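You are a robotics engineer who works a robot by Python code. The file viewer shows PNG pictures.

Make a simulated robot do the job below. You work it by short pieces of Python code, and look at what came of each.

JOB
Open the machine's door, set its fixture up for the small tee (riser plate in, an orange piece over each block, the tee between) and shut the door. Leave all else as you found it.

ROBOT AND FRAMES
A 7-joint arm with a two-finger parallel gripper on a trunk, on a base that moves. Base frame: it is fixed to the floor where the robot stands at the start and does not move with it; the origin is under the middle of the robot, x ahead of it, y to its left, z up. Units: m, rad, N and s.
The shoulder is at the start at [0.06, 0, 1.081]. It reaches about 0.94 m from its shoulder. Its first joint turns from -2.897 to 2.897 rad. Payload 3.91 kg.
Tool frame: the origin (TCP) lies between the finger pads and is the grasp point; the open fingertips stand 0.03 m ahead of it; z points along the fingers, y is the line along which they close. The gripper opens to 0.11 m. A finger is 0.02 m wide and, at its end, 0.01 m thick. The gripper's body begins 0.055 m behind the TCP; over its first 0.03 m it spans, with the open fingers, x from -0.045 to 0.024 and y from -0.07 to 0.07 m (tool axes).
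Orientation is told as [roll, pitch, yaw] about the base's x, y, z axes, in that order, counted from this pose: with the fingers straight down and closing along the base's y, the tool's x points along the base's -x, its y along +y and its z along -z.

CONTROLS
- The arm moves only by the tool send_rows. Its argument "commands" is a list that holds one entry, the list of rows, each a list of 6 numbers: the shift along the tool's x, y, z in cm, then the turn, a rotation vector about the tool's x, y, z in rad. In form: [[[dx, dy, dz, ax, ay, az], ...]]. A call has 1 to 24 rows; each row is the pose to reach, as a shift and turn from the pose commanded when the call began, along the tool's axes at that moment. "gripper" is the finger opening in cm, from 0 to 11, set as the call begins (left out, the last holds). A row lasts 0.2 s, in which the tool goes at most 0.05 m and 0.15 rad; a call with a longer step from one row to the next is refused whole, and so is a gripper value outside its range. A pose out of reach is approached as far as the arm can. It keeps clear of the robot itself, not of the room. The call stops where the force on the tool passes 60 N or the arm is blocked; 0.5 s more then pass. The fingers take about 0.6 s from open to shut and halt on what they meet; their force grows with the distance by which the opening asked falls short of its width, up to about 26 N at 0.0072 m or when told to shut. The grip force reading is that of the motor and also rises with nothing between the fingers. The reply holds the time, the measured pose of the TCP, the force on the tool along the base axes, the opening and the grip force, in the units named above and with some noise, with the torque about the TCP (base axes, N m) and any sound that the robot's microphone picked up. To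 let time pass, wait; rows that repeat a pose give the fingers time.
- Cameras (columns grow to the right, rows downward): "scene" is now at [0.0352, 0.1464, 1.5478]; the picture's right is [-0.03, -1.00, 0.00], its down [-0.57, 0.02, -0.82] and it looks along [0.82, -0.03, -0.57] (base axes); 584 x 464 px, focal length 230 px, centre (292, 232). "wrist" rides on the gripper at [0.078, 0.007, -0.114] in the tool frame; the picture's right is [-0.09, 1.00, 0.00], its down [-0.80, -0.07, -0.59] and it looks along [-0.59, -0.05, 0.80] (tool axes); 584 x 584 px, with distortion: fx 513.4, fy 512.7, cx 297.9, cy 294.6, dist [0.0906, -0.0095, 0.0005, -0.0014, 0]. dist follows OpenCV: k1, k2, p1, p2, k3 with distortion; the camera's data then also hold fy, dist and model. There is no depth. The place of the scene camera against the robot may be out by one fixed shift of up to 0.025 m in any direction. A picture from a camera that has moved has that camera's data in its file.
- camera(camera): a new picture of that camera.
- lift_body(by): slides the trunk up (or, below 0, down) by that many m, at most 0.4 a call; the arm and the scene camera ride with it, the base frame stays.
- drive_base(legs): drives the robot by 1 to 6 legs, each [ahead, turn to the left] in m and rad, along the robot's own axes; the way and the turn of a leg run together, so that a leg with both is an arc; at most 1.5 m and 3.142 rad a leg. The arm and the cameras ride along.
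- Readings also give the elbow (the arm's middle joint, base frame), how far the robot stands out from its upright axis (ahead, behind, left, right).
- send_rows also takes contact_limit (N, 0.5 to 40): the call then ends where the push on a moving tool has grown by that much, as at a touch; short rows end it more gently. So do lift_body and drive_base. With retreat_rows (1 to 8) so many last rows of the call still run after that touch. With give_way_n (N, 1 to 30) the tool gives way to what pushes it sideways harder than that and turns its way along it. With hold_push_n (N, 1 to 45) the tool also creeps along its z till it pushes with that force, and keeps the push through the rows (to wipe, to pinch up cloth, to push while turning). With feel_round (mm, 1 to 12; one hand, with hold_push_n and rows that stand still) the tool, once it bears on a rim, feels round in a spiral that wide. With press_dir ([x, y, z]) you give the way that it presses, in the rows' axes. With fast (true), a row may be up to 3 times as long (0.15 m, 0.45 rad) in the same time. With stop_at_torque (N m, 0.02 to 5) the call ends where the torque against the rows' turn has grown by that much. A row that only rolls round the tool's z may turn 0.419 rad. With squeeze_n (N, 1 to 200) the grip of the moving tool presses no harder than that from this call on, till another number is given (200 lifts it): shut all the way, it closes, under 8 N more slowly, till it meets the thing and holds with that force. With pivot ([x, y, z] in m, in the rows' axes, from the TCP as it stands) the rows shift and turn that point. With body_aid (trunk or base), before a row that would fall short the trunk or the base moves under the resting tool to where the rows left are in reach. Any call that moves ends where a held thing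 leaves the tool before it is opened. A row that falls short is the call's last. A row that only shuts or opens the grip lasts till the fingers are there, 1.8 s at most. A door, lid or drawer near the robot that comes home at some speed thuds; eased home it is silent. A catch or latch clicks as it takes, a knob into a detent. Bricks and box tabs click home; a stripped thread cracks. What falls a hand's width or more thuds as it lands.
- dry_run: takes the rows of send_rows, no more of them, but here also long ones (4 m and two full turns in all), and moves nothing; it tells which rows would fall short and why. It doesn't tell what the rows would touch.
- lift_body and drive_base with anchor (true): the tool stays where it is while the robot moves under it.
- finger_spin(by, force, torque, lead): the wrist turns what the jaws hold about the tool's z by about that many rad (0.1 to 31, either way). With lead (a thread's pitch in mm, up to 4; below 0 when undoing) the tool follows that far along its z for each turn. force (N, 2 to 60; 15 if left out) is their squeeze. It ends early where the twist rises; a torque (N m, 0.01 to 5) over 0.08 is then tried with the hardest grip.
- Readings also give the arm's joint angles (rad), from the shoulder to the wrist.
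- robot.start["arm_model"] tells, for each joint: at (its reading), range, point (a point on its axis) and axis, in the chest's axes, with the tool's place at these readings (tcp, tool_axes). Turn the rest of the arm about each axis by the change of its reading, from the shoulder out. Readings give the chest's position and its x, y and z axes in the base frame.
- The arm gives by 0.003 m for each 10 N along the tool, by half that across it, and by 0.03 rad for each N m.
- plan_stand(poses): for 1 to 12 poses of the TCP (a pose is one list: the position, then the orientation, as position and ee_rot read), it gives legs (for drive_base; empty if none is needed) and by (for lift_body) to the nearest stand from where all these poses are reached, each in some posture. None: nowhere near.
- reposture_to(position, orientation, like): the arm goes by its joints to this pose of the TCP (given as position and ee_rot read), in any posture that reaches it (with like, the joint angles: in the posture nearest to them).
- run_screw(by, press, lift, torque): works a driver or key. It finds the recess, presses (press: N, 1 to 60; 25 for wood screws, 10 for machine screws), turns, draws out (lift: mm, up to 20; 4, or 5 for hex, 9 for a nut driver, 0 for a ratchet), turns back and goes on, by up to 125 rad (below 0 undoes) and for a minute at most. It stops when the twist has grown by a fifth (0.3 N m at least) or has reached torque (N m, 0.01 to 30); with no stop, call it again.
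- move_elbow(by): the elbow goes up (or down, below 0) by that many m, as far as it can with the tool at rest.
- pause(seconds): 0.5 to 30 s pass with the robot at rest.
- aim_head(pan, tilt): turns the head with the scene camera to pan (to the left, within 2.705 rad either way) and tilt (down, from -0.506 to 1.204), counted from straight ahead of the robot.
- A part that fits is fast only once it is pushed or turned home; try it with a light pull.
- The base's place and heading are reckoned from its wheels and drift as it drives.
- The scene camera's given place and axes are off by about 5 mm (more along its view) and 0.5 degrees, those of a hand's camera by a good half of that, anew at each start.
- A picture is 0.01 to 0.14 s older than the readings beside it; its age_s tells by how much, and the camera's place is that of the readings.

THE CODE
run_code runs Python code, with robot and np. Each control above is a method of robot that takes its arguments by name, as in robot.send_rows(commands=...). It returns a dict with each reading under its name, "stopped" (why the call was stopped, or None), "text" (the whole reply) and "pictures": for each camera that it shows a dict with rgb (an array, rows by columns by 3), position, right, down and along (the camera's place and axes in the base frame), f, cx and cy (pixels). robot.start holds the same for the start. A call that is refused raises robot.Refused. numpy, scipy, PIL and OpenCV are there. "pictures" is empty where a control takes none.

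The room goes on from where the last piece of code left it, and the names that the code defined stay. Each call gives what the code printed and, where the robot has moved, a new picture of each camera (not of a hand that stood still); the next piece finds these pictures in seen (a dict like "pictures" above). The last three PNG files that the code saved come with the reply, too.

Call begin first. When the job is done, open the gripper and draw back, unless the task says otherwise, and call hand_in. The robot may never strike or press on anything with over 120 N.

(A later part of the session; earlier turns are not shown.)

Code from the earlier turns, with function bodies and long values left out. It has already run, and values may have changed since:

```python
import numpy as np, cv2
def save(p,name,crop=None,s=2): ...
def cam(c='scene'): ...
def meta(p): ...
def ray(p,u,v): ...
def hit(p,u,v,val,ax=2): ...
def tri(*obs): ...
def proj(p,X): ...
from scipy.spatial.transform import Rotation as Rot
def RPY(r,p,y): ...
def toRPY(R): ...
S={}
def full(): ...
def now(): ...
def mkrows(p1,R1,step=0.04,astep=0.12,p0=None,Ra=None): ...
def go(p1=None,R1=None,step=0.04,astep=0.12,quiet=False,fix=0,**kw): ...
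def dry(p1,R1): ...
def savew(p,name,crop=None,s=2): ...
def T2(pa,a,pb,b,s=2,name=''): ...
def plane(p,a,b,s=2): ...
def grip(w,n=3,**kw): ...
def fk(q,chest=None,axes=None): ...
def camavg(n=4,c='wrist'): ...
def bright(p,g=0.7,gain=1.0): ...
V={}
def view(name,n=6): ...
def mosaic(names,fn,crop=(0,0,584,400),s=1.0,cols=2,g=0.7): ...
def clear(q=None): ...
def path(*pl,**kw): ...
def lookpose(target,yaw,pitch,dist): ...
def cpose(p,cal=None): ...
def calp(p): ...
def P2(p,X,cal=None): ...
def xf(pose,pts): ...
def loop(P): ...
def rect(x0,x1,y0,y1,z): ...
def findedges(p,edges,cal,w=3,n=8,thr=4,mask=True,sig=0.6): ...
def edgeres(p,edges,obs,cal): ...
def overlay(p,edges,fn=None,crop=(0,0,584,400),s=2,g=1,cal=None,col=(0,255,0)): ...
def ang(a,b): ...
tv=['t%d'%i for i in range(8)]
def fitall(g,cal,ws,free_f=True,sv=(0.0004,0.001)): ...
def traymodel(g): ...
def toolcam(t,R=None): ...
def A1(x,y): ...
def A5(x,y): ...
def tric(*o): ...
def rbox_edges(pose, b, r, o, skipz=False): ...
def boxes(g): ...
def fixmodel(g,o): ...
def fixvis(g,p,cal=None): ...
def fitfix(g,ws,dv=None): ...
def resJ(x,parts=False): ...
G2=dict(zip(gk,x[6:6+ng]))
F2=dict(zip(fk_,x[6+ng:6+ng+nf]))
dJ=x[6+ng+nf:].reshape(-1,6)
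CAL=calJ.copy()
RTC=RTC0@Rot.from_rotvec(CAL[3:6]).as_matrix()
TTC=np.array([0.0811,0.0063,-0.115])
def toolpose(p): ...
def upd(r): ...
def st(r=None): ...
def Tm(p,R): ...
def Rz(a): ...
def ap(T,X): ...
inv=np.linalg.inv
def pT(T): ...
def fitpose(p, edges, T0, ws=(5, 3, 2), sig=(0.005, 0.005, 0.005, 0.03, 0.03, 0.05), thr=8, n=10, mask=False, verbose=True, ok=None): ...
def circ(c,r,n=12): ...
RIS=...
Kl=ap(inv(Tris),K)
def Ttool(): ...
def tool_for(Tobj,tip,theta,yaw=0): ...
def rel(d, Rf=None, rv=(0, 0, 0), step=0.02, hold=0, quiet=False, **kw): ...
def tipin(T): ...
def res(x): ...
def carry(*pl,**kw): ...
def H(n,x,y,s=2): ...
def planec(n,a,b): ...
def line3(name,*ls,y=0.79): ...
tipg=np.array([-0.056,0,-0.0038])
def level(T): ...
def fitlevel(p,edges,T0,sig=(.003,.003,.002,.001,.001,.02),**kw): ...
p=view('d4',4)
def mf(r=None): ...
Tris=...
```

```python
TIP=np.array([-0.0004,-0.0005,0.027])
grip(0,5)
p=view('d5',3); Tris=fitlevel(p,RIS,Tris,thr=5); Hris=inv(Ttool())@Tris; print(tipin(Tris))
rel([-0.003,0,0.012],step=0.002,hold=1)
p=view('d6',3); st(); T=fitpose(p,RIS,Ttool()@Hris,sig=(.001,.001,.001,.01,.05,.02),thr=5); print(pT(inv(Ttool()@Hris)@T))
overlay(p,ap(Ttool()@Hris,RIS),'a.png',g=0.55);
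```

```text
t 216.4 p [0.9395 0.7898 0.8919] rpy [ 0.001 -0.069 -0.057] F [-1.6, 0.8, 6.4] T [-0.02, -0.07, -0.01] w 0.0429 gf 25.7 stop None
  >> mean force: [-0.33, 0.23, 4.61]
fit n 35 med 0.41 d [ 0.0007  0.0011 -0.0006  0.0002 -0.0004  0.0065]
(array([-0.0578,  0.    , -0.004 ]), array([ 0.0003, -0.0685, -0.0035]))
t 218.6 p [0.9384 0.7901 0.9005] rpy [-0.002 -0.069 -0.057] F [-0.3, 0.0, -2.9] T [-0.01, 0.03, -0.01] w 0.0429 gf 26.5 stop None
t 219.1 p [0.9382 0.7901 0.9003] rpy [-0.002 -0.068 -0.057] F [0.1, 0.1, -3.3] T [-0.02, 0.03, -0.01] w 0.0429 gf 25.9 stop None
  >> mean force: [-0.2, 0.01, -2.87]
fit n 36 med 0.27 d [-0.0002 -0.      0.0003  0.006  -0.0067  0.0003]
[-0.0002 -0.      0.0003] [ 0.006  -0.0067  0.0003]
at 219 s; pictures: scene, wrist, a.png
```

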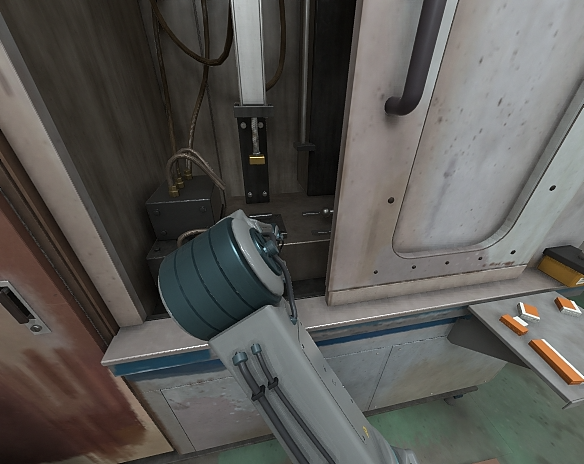

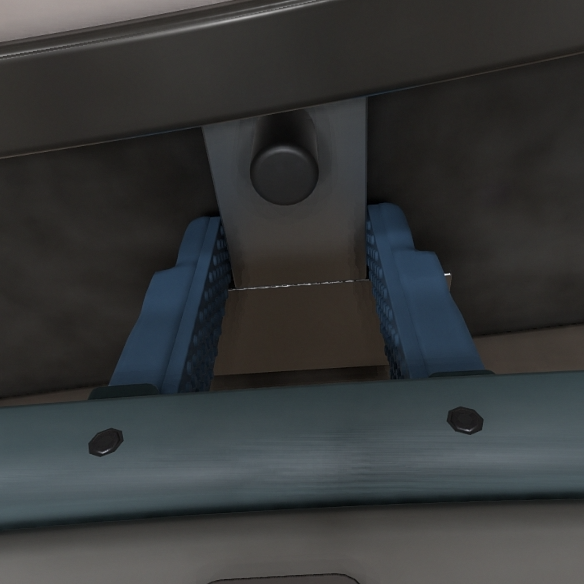

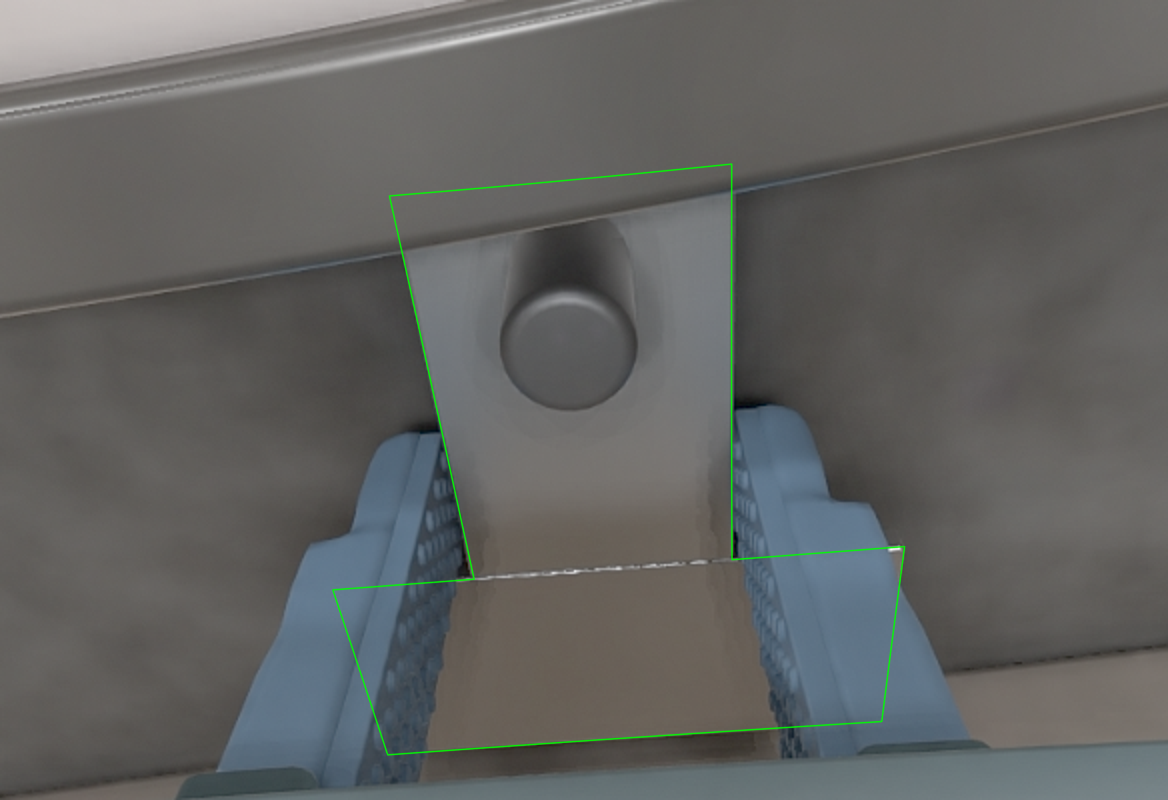

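```python
print('ledge front',hit(calp(V['d2']),103/2,2,0.935),hit(calp(V['d2']),5,340/2,0.935),'back',hit(calp(V['d2']),545/2,2,0.935),hit(calp(V['d2']),165,215,0.935))
r=rel([-0.002,0,0.09],step=0.008,contact_limit=4)
assert not r['stopped']
path(([0.83,0.82,0.99],S['R']),step=0.012)
path(([0.822,0.83,0.99],RPY(0,-0.069,1.60)),astep=0.06)
p=view('d7',3); st(); T=fitpose(p,RIS,Ttool()@Hris,sig=(.001,.001,.001,.01,.05,.02),thr=5); print(pT(T),pT(inv(Ttool()@Hris)@T))
overlay(p,ap(Ttool()@Hris,RIS),'a.png',g=0.8);
```

```text
ledge front [0.7738 0.7705 0.935 ] [0.7779 0.6685 0.935 ] back [0.8639 0.8328 0.935 ] [0.8683 0.6938 0.935 ]
t 223.1 p [0.9344 0.7909 0.9918] rpy [ 0.    -0.072 -0.056] F [0.1, 0.3, -3.6] T [-0.01, 0.06, 0.01] w 0.0429 gf 26.1 stop None
[0.8317 0.82   0.9895] [ 0.    -0.069 -0.058] q [1.642, -0.283, 1.899, 1.983, 0.29, 1.016, 0.187] el [0.4959, 0.7678, 1.3231] F [-0.9, -0.5, -3.2] w 0.0429 {'door': 0.12, 'handle': 0.211, 'pad': 0.233, 'brk': 0.256}
[0.8232 0.8298 0.9883] [-0.003 -0.068  1.607] q [1.881, -0.199, 2.197, 1.969, 0.262, 1.047, -1.414] el [0.5082, 0.7364, 1.3311] F [-0.5, -0.1, -2.2] w 0.0429 {'door': 0.115, 'handle': 0.185, 'pad': 0.228, 'brk': 0.251}
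t 232.6 p [0.8231 0.8298 0.9884] rpy [-0.005 -0.068  1.604] F [0.0, -0.9, -3.4] T [-0.03, -0.02, -0.03] w 0.0429 gf 26.1 stop None
  >> mean force: [0.02, 0.25, -2.86]
fit n 42 med 0.23 d [-0.0003 -0.0005  0.0003 -0.0013  0.0076 -0.0081]
[0.8221 0.8896 0.9658] [-0.0064  0.0081  1.5989] [-0.0003 -0.0005  0.0003] [-0.0014  0.0076 -0.0081]
at 233 s; pictures: scene, wrist, a.png
```

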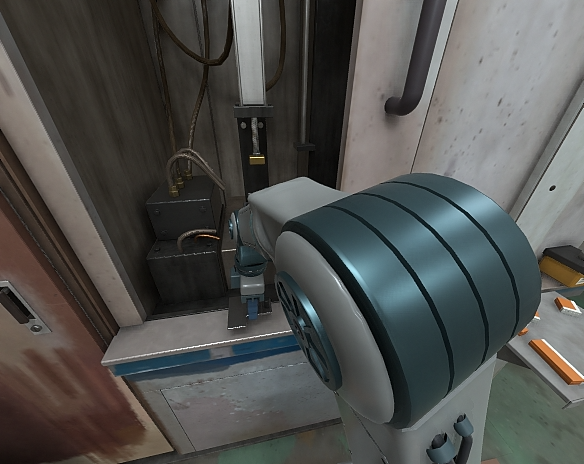

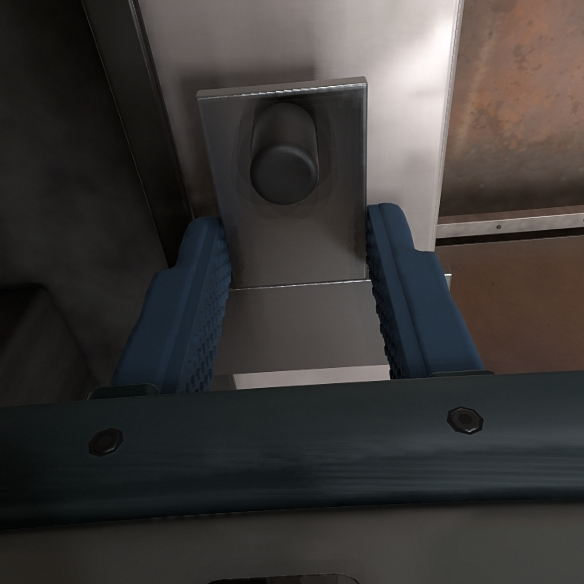

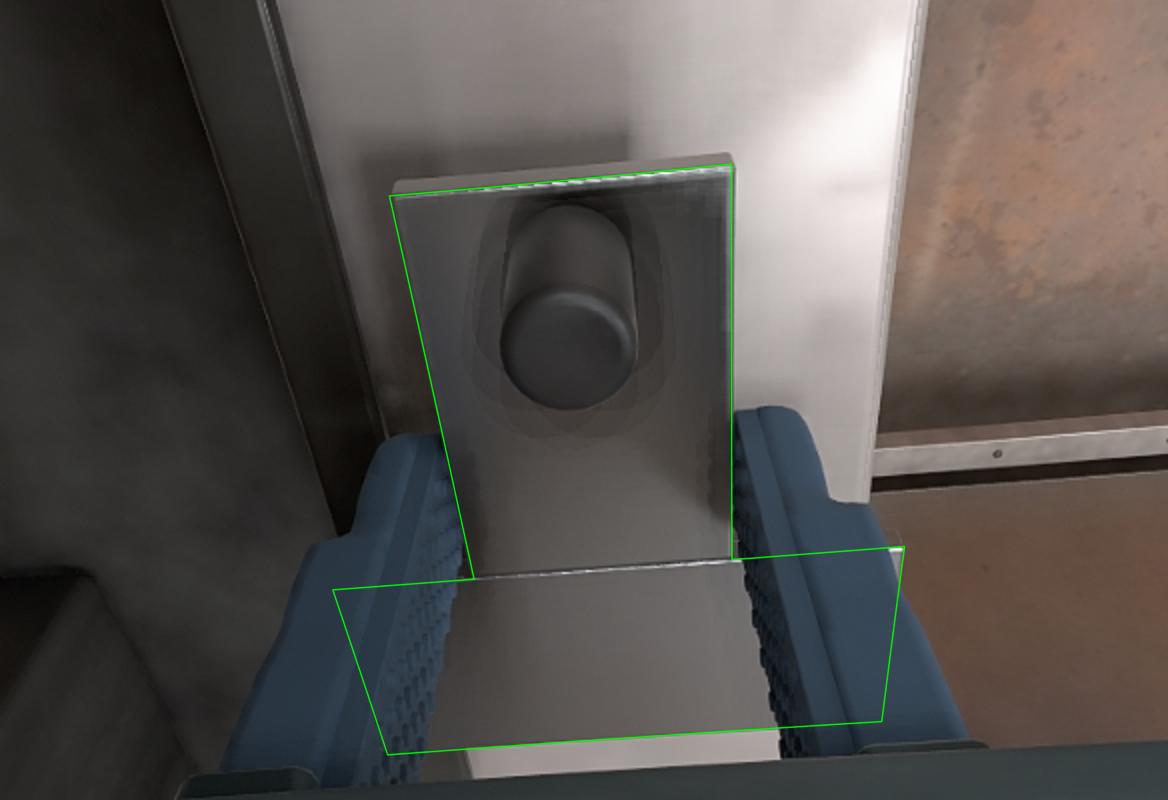

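```python
rel([-0.008,0,-0.012],step=0.004,contact_limit=5)
r=rel([0,0,-0.024],step=0.001,contact_limit=5)
for k in range(5):
    r=rel([0,0,-0.0008],hold=2,quiet=True); print(mf(),S['p'])
    if mf()[2]>0.0: break
Tris=Ttool()@Hris; print(pT(Tris))
```

```text
t 233.9 p [0.8152 0.83   0.9777] rpy [-0.003 -0.068  1.605] F [0.6, 0.5, -3.4] T [0.0, 0.05, -0.01] w 0.0429 gf 25.5 stop None
Traceback (most recent call last):
  File "code56", line 3, in <module>
    r=rel([0,0,-0.024],step=0.001,contact_limit=5)
  File "code42", line 9, in rel
    r=upd(robot.send_rows(commands=[rows+[rows[-1]]*hold],**kw))
          ~~~~~~~~~~~~~~~^^^^^^^^^^^^^^^^^^^^^^^^^^^^^^^^^^^^^^
Refused: the rows must be a list of 1 to 24 entries
at 234 s; pictures: scene, wrist
```

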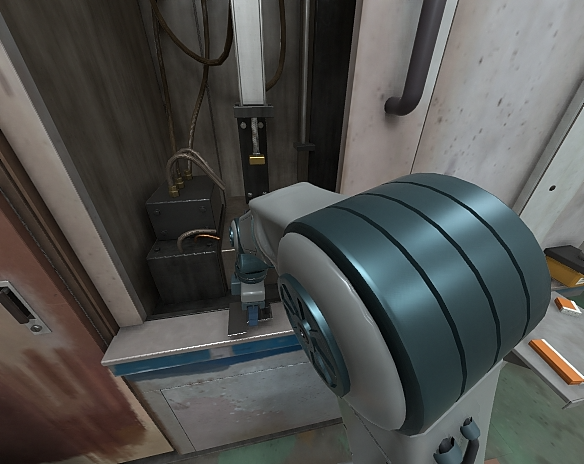

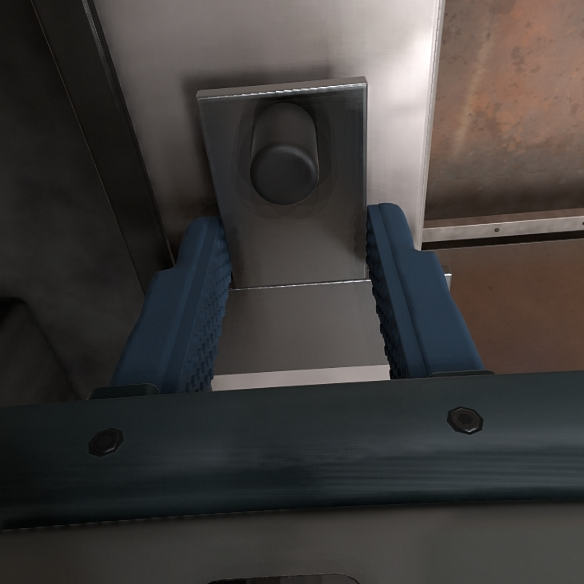

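```python
r=rel([0,0,-0.024],step=0.0012,contact_limit=5)
for k in range(5):
    r=rel([0,0,-0.0008],hold=2,quiet=True); print(mf(),S['p'])
    if mf()[2]>-1.0: break
Tris=Ttool()@Hris; print(pT(Tris))
```

```text
t 238.8 p [0.8153 0.8307 0.9589] rpy [-0.    -0.069  1.607] F [-0.5, 0.3, -3.5] T [-0.02, 0.0, 0.04] w 0.0429 gf 26.1 stop stopped in row 21: the force on the tool changed by as much as was asked; the commanded pose now lies on the row's line, as far along as the tool got
[ 0.12 -0.36 -3.08] [0.8158 0.8298 0.958 ]
[ 0.13 -0.02 -3.33] [0.816  0.83   0.9579]
[-0.26 -0.14 -1.39] [0.8151 0.8305 0.9568]
[-0.31  0.02  0.16] [0.8151 0.8307 0.9569]
[0.8132 0.8907 0.934 ] [ 0.0007 -0.0015  1.6109]
at 242 s; pictures: scene, wrist
```

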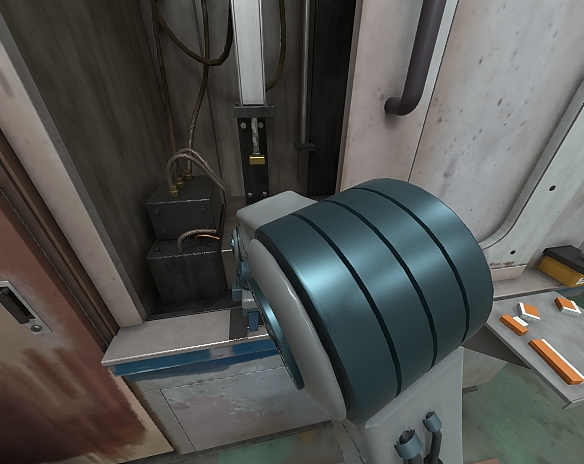

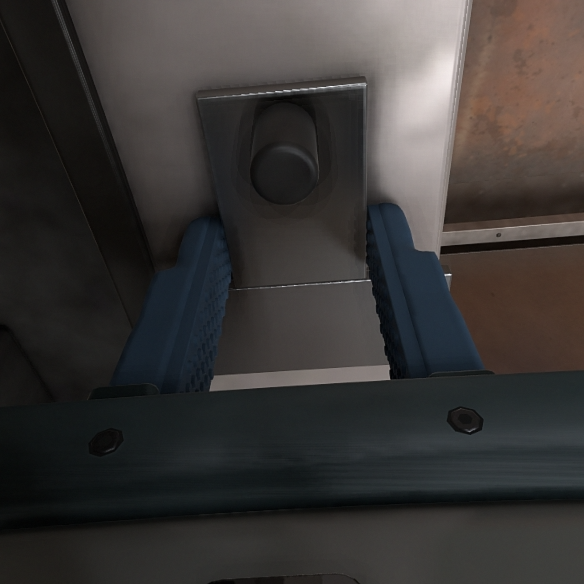

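```python
grip(5.8,4)
rel([0,0,0.06],step=0.01)
Tfix=Tm([F2['x'],F2['y'],F2['z']],Rz(F2['a']))
path(([0.84,0.80,1.12],RPY(0,-0.1,0.3)),([0.90,0.80,1.13],RPY(0,-0.26,-1.01)),gripper=2.4)
p=view('e0',3); save(bright(p,0.6),'a.png',None,1.5)
print(tool_for(Tfix,[0.0115,0,0.05],0.26,-1.047)[0])
```

```text
t 243.1 p [0.8152 0.8308 0.9568] rpy [ 0.001 -0.07   1.607] F [0.1, -0.5, 2.1] T [0.01, 0.01, 0.0] w 0.0574 gf 0.0 stop None
  >> mean force: [-0.61, -0.19, 2.69]
t 244.7 p [0.8153 0.8288 1.016 ] rpy [-0.001 -0.068  1.606] F [0.2, -0.2, 0.1] T [0.0, 0.01, -0.01] w 0.0578 gf 0.1 stop None
[0.8395 0.8018 1.1201] [ 0.004 -0.104  0.299] q [1.642, -0.04, 1.979, 1.719, 0.037, 1.304, 0.03] el [0.4839, 0.6823, 1.3426] F [0.1, 0.1, 0.9] w 0.024 {'door': 0.092, 'handle': 0.138, 'pad': 0.223, 'brk': 0.204}
[0.8999 0.7996 1.1279] [ 0.    -0.26  -1.016] q [1.766, -0.469, 1.772, 1.496, 0.236, 1.417, 1.049] el [0.5191, 0.8218, 1.2949] F [0.4, 0.4, -0.1] w 0.024 {'door': 0.124, 'handle': 0.212, 'pad': 0.165, 'brk': 0.151}
[1.0398 0.797  1.1206]
at 251 s; pictures: scene, wrist, a.png
```

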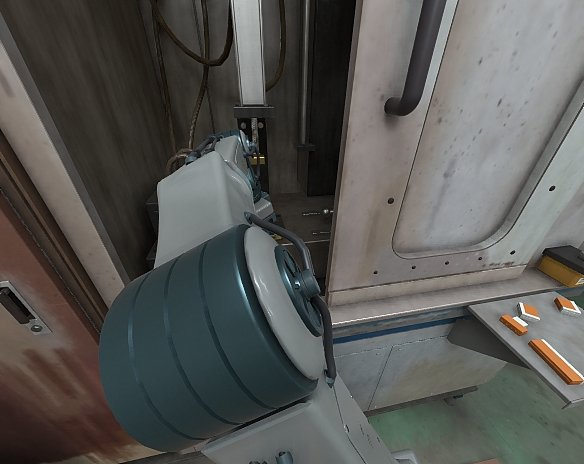

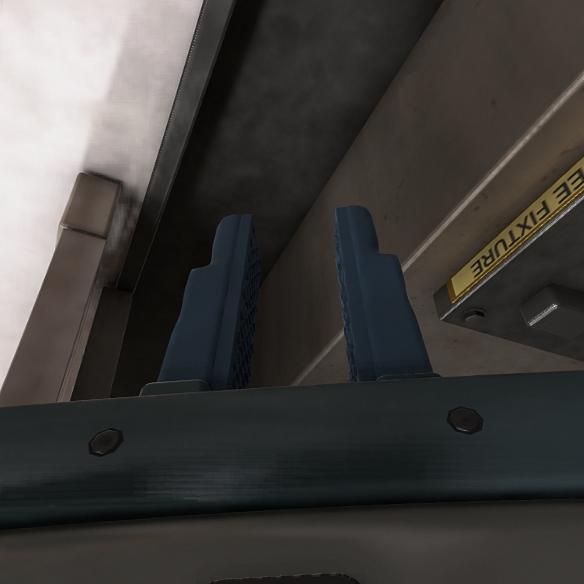

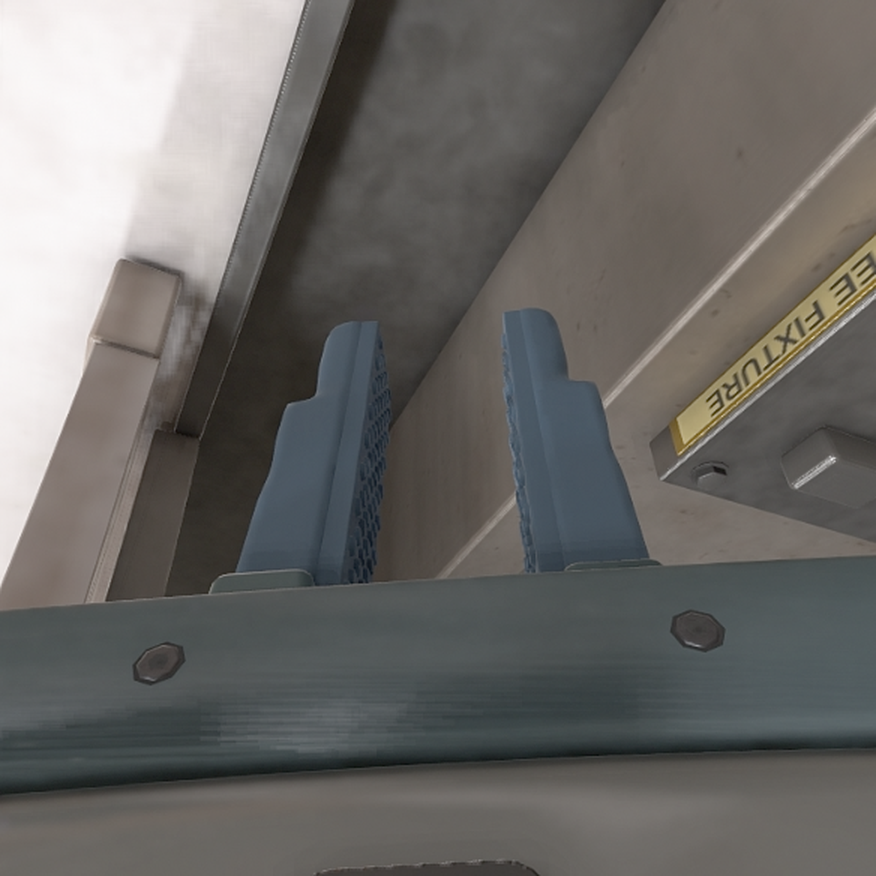

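```python
FIXE=lambda o: [e for e,k in zip(*fixmodel({**F2,'x':0,'y':0,'a':0,'z':0},o)) if k]
pz,Rz_=tool_for(Tfix,[0.0115,0,0.035],0.26,-1.047)
path((pz+[-0.06,0,0.01],Rz_))
path((pz,Rz_),step=0.01,contact_limit=4)
p=view('e1',6); 
def okf(w):
    # pixel is outside the fingers (opening w)
    T=np.eye(4); q=toolcam(TTC,RTC); m=np.zeros((584,584),np.uint8)
    for sy in(-1,1):
        for (z0,z1,t0,t1) in ((0.028,0.006,0.012,0.012),(0.009,-0.055,0.019,0.022)):
            P=[[x,sy*(w/2+t),z] for x in(-0.012,0.012) for z,tt in((z0,t0),(z1,t1)) for t in(-0.001,tt)]
            cv2.fillConvexPoly(m,cv2.convexHull(np.round(P2(q,P,np.zeros(6))).astype(np.int32)),1)
    return lambda u: not m[int(np.clip(u[1],0,583)),int(np.clip(u[0],0,583))]
T=fitpose(p,FIXE,Tfix,ws=(8,5,3,2),sig=(.004,.004,.004,.004,.004,.004),thr=2.5,ok=okf(0.024)); print(pT(T))
overlay(p,ap(T,FIXE(ap(inv(T),cpose(p)[0]))),'a.png',g=0.55);
```

```text
[0.9782 0.7965 1.1171] [-0.004 -0.258 -1.011] q [2.107, -0.648, 1.922, 1.239, 0.393, 1.485, 0.949] el [0.6024, 0.843, 1.2585] F [0.1, 1.0, -0.4] w 0.024 {'door': 0.144, 'handle': 0.224, 'pad': 0.088, 'brk': 0.08}
[1.041  0.7992 1.1042] [-0.002 -0.258 -1.009] q [2.34, -0.789, 2.025, 0.953, 0.489, 1.578, 0.956] el [0.6706, 0.8316, 1.2171] F [-0.2, -0.3, 0.4] w 0.024 {'door': 0.144, 'handle': 0.23, 'pad': 0.03, 'brk': 0.035}
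fit n 161 med 0.27 d [0.0013 0.0025 0.0005 0.0036 0.0001 0.0001]
[1.033  0.7927 1.0451] [0.0036 0.0001 0.0332]
at 255 s; pictures: scene, wrist, a.png
```

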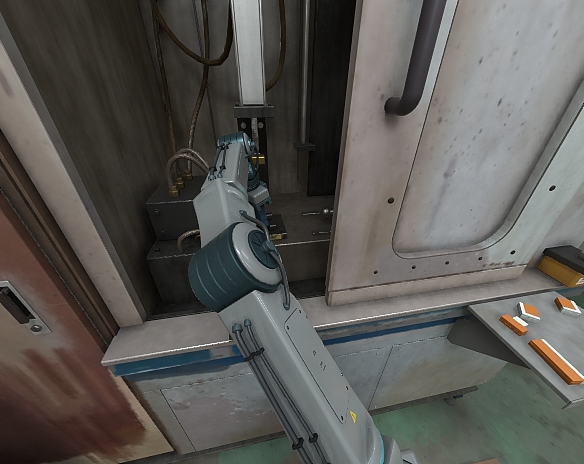

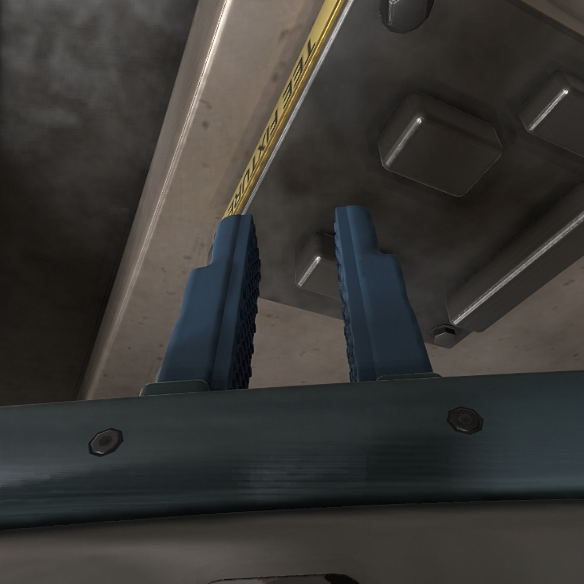

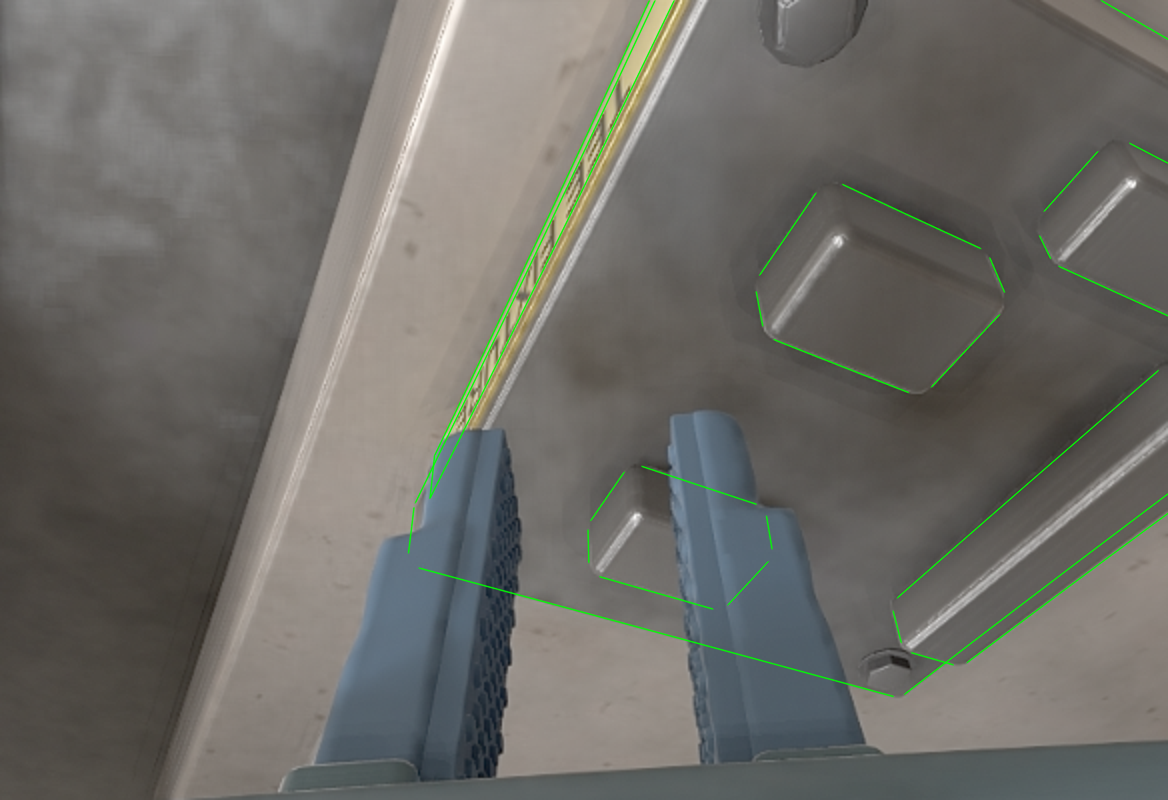

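```python
Tfix=T
rel([0,0,-0.025],step=0.005,contact_limit=4)
p=view('e2',6); T=fitpose(p,FIXE,Tfix,ws=(5,3,2),sig=(.004,.004,.004,.004,.004,.004),thr=2.5,ok=okf(0.024)); print(pT(T),tipin(T))
rel([0,0,0.035],step=0.01)
path(([0.90,0.80,1.115],S['R']),([0.83,0.80,1.06],RPY(0,-0.26,0.56)))
tipg=np.array([Kl[0],0,0.0038])+0.003*np.array([np.cos(-1.047),np.sin(-1.047),0])
path(tool_for(Tris,tipg+[0,0,0.04],0.26,-1.047),gripper=3.0)
p=view('r7',4); Tris=fitlevel(p,RIS,Tris,ws=(8,5,3,2),thr=5,ok=okf(0.03)); print(pT(Tris),tipin(Tris))
overlay(p,ap(Tris,RIS+circ(Kl,0.008)),'a.png',g=0.8);
```

```text
t 256.4 p [1.0414 0.7998 1.0796] rpy [-0.001 -0.26  -1.011] F [-0.7, 0.4, 0.1] T [-0.01, -0.02, -0.03] w 0.024 gf 0.1 stop None
fit n 147 med 0.36 d [-0.0003  0.0003 -0.0004  0.0035 -0.0018  0.0052]
[1.0327 0.7929 1.0448] [ 0.007  -0.0018  0.0383] (array([0.0122, 0.0001, 0.009 ]), array([-0.0061, -0.2651, -1.048 ]))
t 258.0 p [1.0418 0.7997 1.1143] rpy [ 0.    -0.258 -1.013] F [-0.1, -0.3, -0.6] T [0.02, 0.0, 0.02] w 0.024 gf 0.0 stop None
[0.9011 0.8001 1.1147] [ 0.007 -0.265 -1.015] q [1.754, -0.478, 1.768, 1.534, 0.243, 1.37, 1.049] el [0.5171, 0.8262, 1.2967] F [0.6, -1.2, -0.7] w 0.024 {'door': 0.124, 'handle': 0.217, 'pad': 0.166, 'brk': 0.155}
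[0.8256 0.7989 1.062 ] [ 0.005 -0.255  0.557] q [1.332, 0.305, 1.904, 1.99, -0.332, 1.014, 0.133] el [0.5071, 0.5606, 1.3285] F [-0.8, 0.9, 0.6] w 0.024 {'door': 0.071, 'handle': 0.11, 'pad': 0.256, 'brk': 0.255}
[0.8163 0.7955 1.0034] [ 0.001 -0.263  0.566] q [1.293, 0.286, 1.824, 2.147, -0.356, 0.831, 0.145] el [0.5144, 0.5698, 1.328] F [-0.5, 0.8, -0.1] w 0.03 {'door': 0.077, 'handle': 0.119, 'pad': 0.277, 'brk': 0.291}
fit n 52 med 0.12 d [ 0.0009 -0.0007 -0.0007  0.0104  0.0066 -0.0012]
[0.8138 0.8917 0.9333] [0.0104 0.0066 1.6098] (array([-0.0932, -0.005 ,  0.0439]), array([-0.0005, -0.2722, -1.0447]))
at 264 s; pictures: scene, wrist, a.png
```

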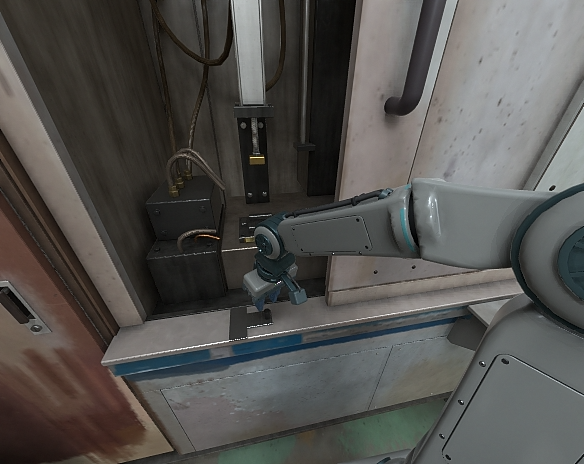

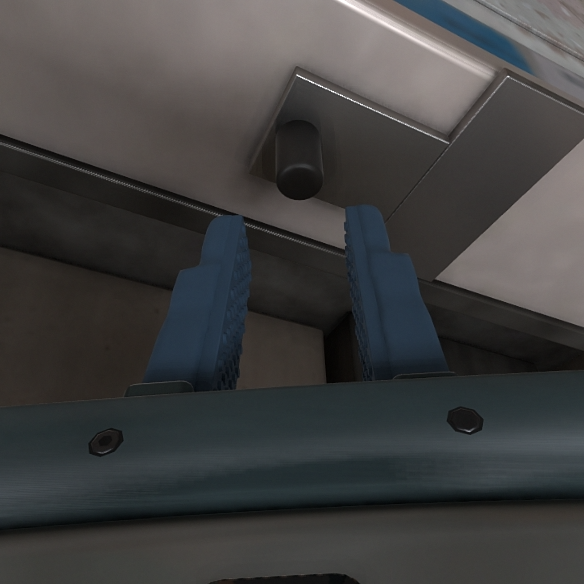

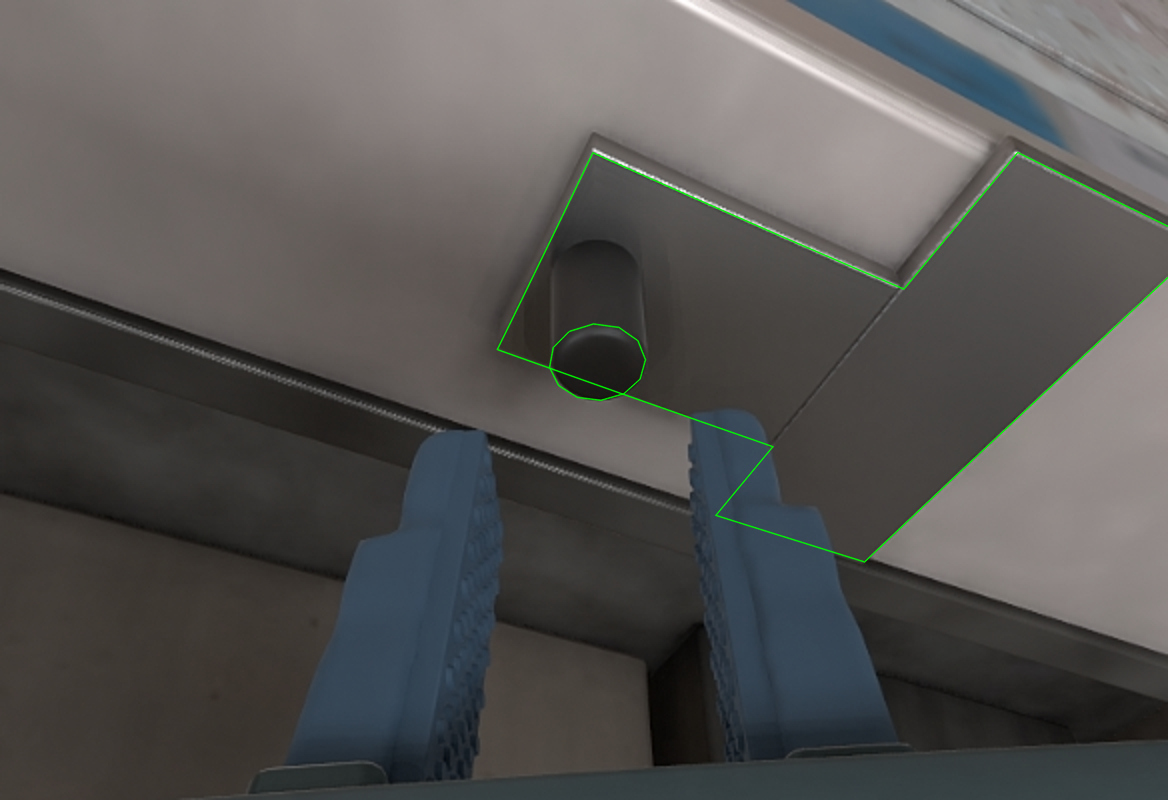

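```python
def rismodel(g,o):
    E,v=rbox_edges((0,0,0),(-g['pd'],0,-g['pw'],g['pw2'],-g['t'],0),g['r'],o)
    E2,v2=rbox_edges((0,0,0),(-g['sl'],-g['pd']+g['r'],-g['sw'],g['sw'],-g['t'],0),g['r'],o)
    EE=[];vv=[]
    for (A,B),k in zip(E,v):
        if abs(A[1]-B[1])>0.05 and A[0]<-0.02:
            for y0,y1 in((A[1],-g['sw']-0.003),(g['sw']+0.003,B[1])): EE.append((np.array([A[0],y0,A[2]]),np.array([A[0],y1,A[2]]))); vv.append(k)
        elif abs(A[2]-B[2])>0.001: continue
        else: EE.append((A,B)); vv.append(k)
    for (A,B),k in zip(E2,v2):
        if (A[0]>-0.05 and B[0]>-0.05) or abs(A[2]-B[2])>0.001: continue
        EE.append((A,B)); vv.append(k)
    # knob side silhouettes
    d=np.array([g['kx'],0])-o[:2]; n=np.array([-d[1],d[0]])/np.linalg.norm(d)
    for s_ in(-1,1):
        c=np.array([g['kx'],0])+s_*g['kr']*n; EE.append((np.r_[c,0.002],np.r_[c,0.020])); vv.append(True)
    return EE,np.array(vv)
RG0=dict(pd=0.0425,pw=0.0455,pw2=0.0495,sl=0.1055,sw=0.0216,t=0.005,r=0.001,kx=-0.095,kr=0.008)
rk=list(RG0)
Tt=Tm([G2['px']-0.0004,G2['py'],G2['pz']],Rz(G2['pa']+np.pi)); Tp=Tm([1.0005,0.786,0.8685],Rz(-0.057))
rv_=[(v,0) for v in ('t0','t1','t2','t3','t4','t5','t6','r0')]+[(v,1) for v in('d0','d1','d2','d3')]+[('r7',2)]
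T0s=[Tt,Tp,level(Tris)]
def pose4(T,x): return T@Tm(x[:3],Rz(x[3]))
x=np.r_[[RG0[k] for k in rk],np.zeros(12),np.zeros(6*len(rv_))]; nr=len(rk)
for i,(v,j) in enumerate(rv_):
    if v in tv: x[nr+12+6*i:nr+18+6*i]=dJ[tv.index(v)]
def unpack(x): return dict(zip(rk,x[:nr])),[pose4(T0s[j],x[nr+4*j:nr+4*j+4]) for j in range(3)],x[nr+12:].reshape(-1,6)
okr={'r0':okf(0.045),'r7':okf(0.03),'d3':okf(0.062)}
for w in (3,2,1.5):
    g,Ts,d=unpack(x); obs=[];vis=[]
    for i,(v,j) in enumerate(rv_):
        E,vs=rismodel(g,ap(inv(Ts[j]),cpose(V[v])[0])); vis.append(vs)
        o=findedges(V[v],ap(Ts[j],np.array(E)[vs]),CAL+np.r_[d[i],0],w,n=6,thr=3,mask=v not in okr); obs.append([q for q in o if v not in okr or okr[v](q[2])])
    def res(x):
        g,Ts,d=unpack(x); out=[]
        for i,(v,j) in enumerate(rv_):
            E,_=rismodel(g,ap(inv(Ts[j]),cpose(V[v])[0])); out.append(edgeres(V[v],ap(Ts[j],np.array(E)[vis[i]]),obs[i],CAL+np.r_[d[i],0]))
        return np.concatenate(out+[(d/np.r_[[0.001]*3,[0.003]*3]*0.5).ravel(),(x[:nr]-[RG0[k] for k in rk])/0.001*0.5])
    for it in range(2):
        r=res(x); J=np.zeros((len(r),len(x)))
        for j in range(len(x)):
            xx=x.copy(); xx[j]+=1e-6; J[:,j]=(res(xx)-r)/1e-6
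        ww=1/np.sqrt(1+(r/0.5)**2); ww[-(6*len(rv_)+nr):]=1
        x=x-np.linalg.lstsq(J*ww[:,None],r*ww,rcond=None)[0]
    print(len(r),np.median(np.abs(r)),{k:round(float(v),4) for k,v in unpack(x)[0].items()})
RG,Ts,d=unpack(x); print(d[-1])
RISE=lambda o: np.array(rismodel(RG,o)[0])[rismodel(RG,o)[1]]
overlay(V['r7'],ap(Ts[2],RISE(ap(inv(Ts[2]),cpose(V['r7'])[0]))),'a.png',(220,40,584,300),3.2,0.7,CAL+np.r_[d[-1],0]);
```

```text
758 0.18875200021858649 {'pd': 0.0417, 'pw': 0.045, 'pw2': 0.049, 'sl': 0.1047, 'sw': 0.0213, 't': 0.0077, 'r': 0.0018, 'kx': -0.0942, 'kr': 0.008}
787 0.17247746735923092 {'pd': 0.0417, 'pw': 0.045, 'pw2': 0.0491, 'sl': 0.1048, 'sw': 0.0213, 't': 0.0081, 'r': 0.0022, 'kx': -0.0943, 'kr': 0.008}
792 0.1633760488239639 {'pd': 0.0417, 'pw': 0.0451, 'pw2': 0.0491, 'sl': 0.1048, 'sw': 0.0213, 't': 0.0081, 'r': 0.0023, 'kx': -0.0943, 'kr': 0.008}
[ 0.0001 -0.     -0.      0.0035 -0.      0.0001]
at 264 s; pictures: a.png
```

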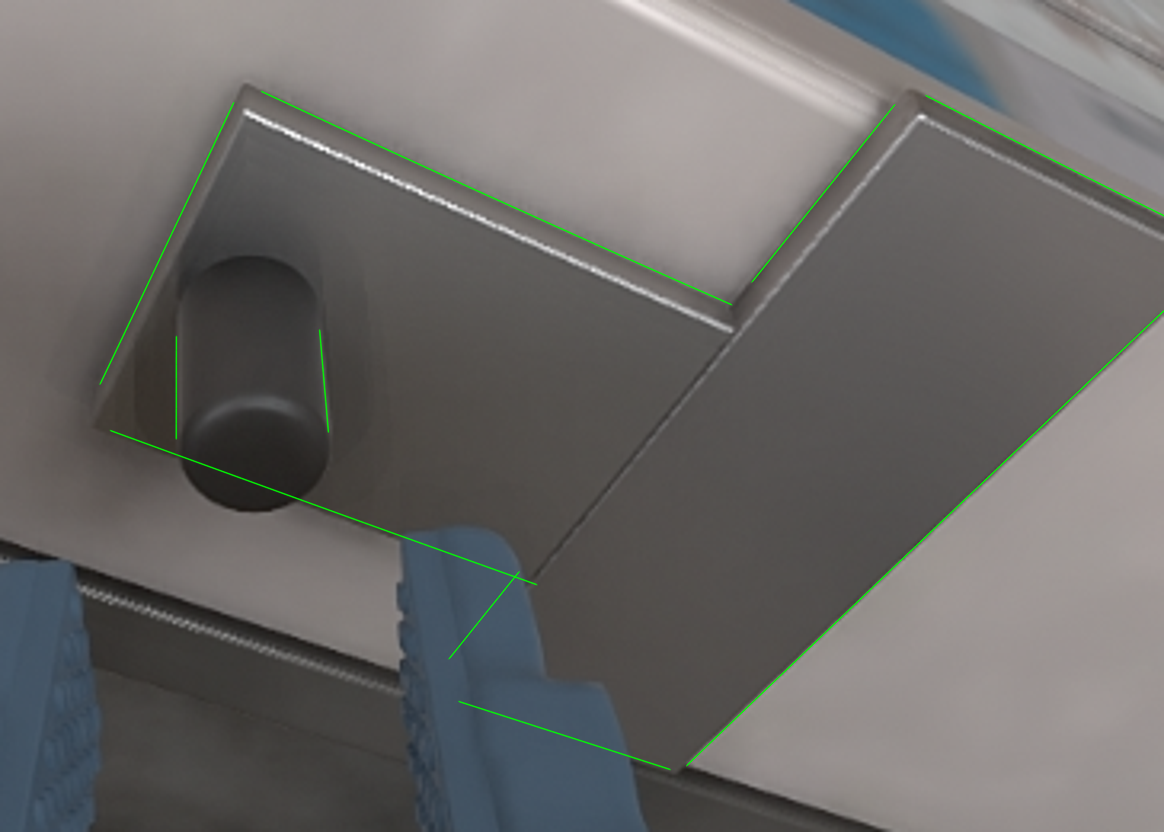

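```python
RG=dict(pd=0.042,pw=0.0453,pw2=0.0493,sl=0.1053,sw=0.0215,t=0.006,r=0.001,kx=-0.0949,kr=0.008)
def rise(o):
    E,v=rismodel(RG,o); return np.array(E)[v]
def showfit(p,T,model,fn='a.png',crop=(0,0,584,400),s=2,g=0.7):
    Ts=T if isinstance(T,list) else [T]; ms=model if isinstance(model,list) else [model]; E=[]
    for T,m in zip(Ts,ms): E+=list(ap(T,np.array(m(ap(inv(T),cpose(p)[0])) if callable(m) else m)))
    overlay(p,E,fn,crop,s,g)
Tris=fitlevel(V['r7'],rise,Tris,ws=(3,2,2),thr=3,ok=okf(0.03))
tipg=np.array([RG['kx'],0,0.0038])+0.003*np.array([np.cos(-1.047),np.sin(-1.047),0])
def servo(Tobj,tip,th,yaw,model,w,n=3,tol=0.0006,thr=3,**kw):
    for k in range(n):
        go(*tool_for(Tobj,tip,th,yaw),quiet=True,step=0.005,**kw)
        p=view('cur',2); Tobj=fitlevel(p,model,Tobj,ws=(6,3,2),thr=thr,ok=okf(w),verbose=False)
        e=tipin(Tobj); print('servo',e[0]-tip,e[1]-[0,-th,yaw],S['r']['stopped'],mf())
        if np.linalg.norm(e[0]-tip)<tol: break
    return Tobj
Tris=servo(Tris,tipg+[0,0,0.008],0.26,-1.047,rise,0.03,n=2)
rel([0,0,-0.012],step=0.001,contact_limit=3)
p=view('cur',3); Tris=fitlevel(p,rise,Tris,ws=(6,3,2),thr=3,ok=okf(0.03)); print(tipin(Tris),tipg,mf())
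showfit(p,Tris,rise)
```

```text
fit n 73 med 0.2 d [ 0.0009 -0.0005 -0.0004 -0.0006  0.0001 -0.0041]
servo [-0.0005  0.0006 -0.0011] [ 0.0131  0.0219 -0.0018] None [ 0.21 -0.01  0.04]
servo [ 0.0003 -0.0004  0.0001] [ 0.0009 -0.0038 -0.0008] None [-0.12 -0.02  0.23]
t 270.0 p [0.8126 0.7952 0.9642] rpy [-0.012 -0.288  0.561] F [0.1, 0.1, 0.4] T [-0.03, 0.01, 0.03] w 0.03 gf 0.0 stop stopped in row 12: the force on the tool changed by as much as was asked; the commanded pose now lies on the row's line, as far along as the tool got
fit n 60 med 0.23 d [ 0.0008 -0.0007 -0.0004 -0.0214  0.0003 -0.0042]
(array([-0.0936, -0.0026,  0.0056]), array([ 0.0005, -0.2674, -1.0448])) [-0.0934 -0.0026  0.0038] [0.33 0.04 0.11]
at 270 s; pictures: scene, wrist, a.png
```

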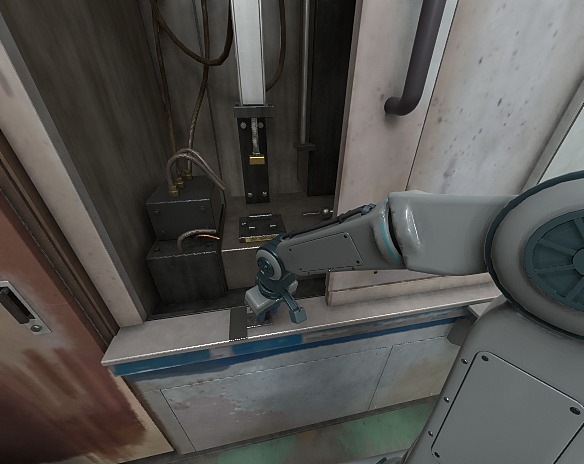

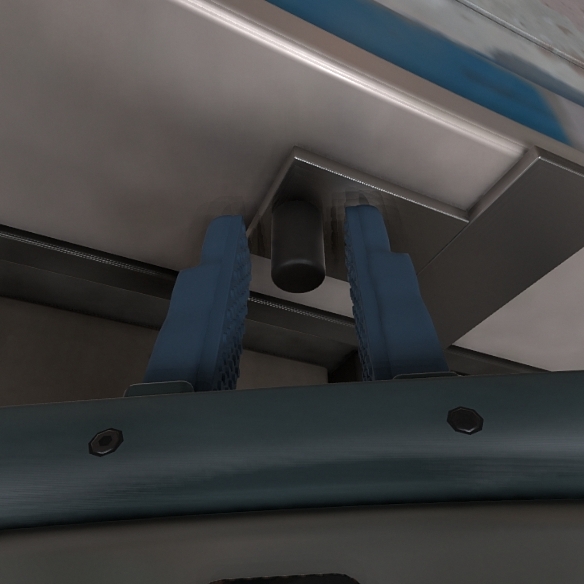

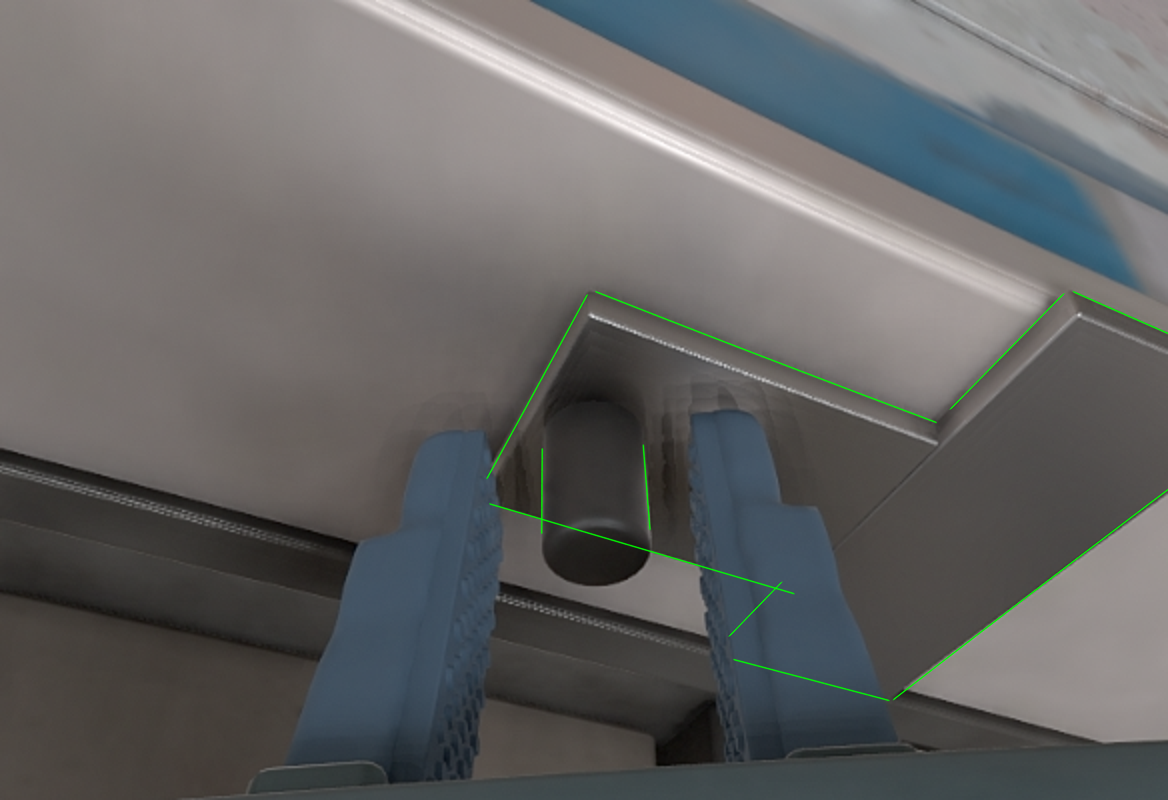

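```python
def fitpose(p,edges,T0,ws=(5,3,2),sig=(0.005,0.005,0.005,0.03,0.03,0.05),thr=8,n=10,mask=False,verbose=True,ok=None,ctr=None):
    x=np.zeros(6); sig=np.array(sig); C=Tm(np.zeros(3) if ctr is None else np.array(ctr,float),np.eye(3))
    mk=lambda x: T0@C@Tm(x[:3],Rot.from_rotvec(x[3:]).as_matrix())@inv(C)
    for w in ws:
        T=mk(x); E0=np.array(edges(ap(inv(T),cpose(p)[0])) if callable(edges) else edges,float)
        obs=findedges(p,ap(T,E0),CAL,w,n=n,thr=thr,mask=mask)
        if ok: obs=[o for o in obs if ok(o[2])]
        f=lambda x: edgeres(p,ap(mk(x),E0),obs,CAL)
        for it in range(5):
            r=f(x); J=np.array([(f(x+1e-6*np.eye(6)[j])-r)/1e-6 for j in range(6)]).T
            c=(0.6 if w<=3 else 1.5)*(3 if it==0 else 1); ww=1/np.sqrt(1+(r/c)**2)/1.5
            x=x-np.linalg.lstsq(np.vstack([J*ww[:,None],np.diag(1/sig)]),np.r_[r*ww,x/sig],rcond=None)[0]
    if verbose: print('fit n',len(obs),'med',np.round(np.median(np.abs(f(x))),2),'d',x)
    return mk(x)
Tris=fitlevel(p,rise,Tris,ws=(6,3,2),thr=3,ok=okf(0.03)); print(tipin(Tris))
Rg=level(Tris)[:3,:3]@RPY(0,-0.27,-1.047)
tp=ap(Ttool(),TIP); go(tp-Rg@TIP,Rg)
p=view('cur',3); Tris=fitlevel(p,rise,Tris,ws=(6,3,2),thr=3,ok=okf(0.03)); print(tipin(Tris),tipg)
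grip(0,4)
p=view('r8',3); Tris=fitlevel(p,rise,Tris,ws=(6,3,2),thr=3,ok=okf(0.016)); print(tipin(Tris)); Hris=inv(Ttool())@Tris
rel([0,0,0.02],step=0.003,hold=1)
p=view('r9',4); st()
T=fitpose(p,rise,Ttool()@Hris,sig=(.001,.001,.001,.02,.02,.02),thr=3,ok=okf(0.016),ctr=(RG['kx'],0,0.01)); print(pT(T))
showfit(p,Ttool()@Hris,rise,crop=(220,100,584,380),s=3.2)
```

```text
fit n 63 med 0.65 d [ 0.0001  0.0005 -0.0001 -0.0001  0.      0.0057]
(array([-0.0938, -0.0024,  0.0058]), array([-0.0109, -0.2858, -1.0474]))
t 270.9 p [0.8114 0.7951 0.9653] rpy [ 0.    -0.274  0.557] F [1.1, 1.5, 0.2] T [-0.01, 0.0, 0.02] w 0.03 gf 0.1 stop None
fit n 59 med 0.59 d [-0.0005  0.0008  0.0006 -0.0001  0.      0.0019]
(array([-0.0935, -0.0014,  0.0059]), array([-0.0001, -0.2735, -1.0514])) [-0.0934 -0.0026  0.0038]
t 272.6 p [0.8118 0.7939 0.9642] rpy [-0.002 -0.273  0.557] F [-0.7, 0.9, -0.1] T [0.03, 0.08, 0.01] w 0.0153 gf 25.4 stop None
  >> mean force: [-0.37, 0.06, 0.19]
fit n 30 med 0.17 d [ 0.0008 -0.001  -0.0015 -0.     -0.      0.0032]
(array([-0.0957, -0.0008,  0.0063]), array([-0.002 , -0.2725, -1.0534]))
t 275.0 p [0.814  0.7948 0.9838] rpy [-0.004 -0.271  0.557] F [0.4, 0.6, -3.8] T [-0.14, -0.03, -0.02] w 0.0154 gf 26.4 stop None
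t 275.5 p [0.8139 0.7949 0.9838] rpy [-0.004 -0.271  0.558] F [-0.3, 0.2, -3.4] T [-0.17, 0.0, 0.02] w 0.0154 gf 26.0 stop None
  >> mean force: [-0.24, 0.15, -3.2]
fit n 31 med 0.17 d [ 0.0001  0.0001 -0.0001  0.0028  0.0097 -0.0102]
[0.8169 0.894  0.9505] [0.0032 0.0117 1.6004]
at 276 s; pictures: scene, wrist, a.png
```

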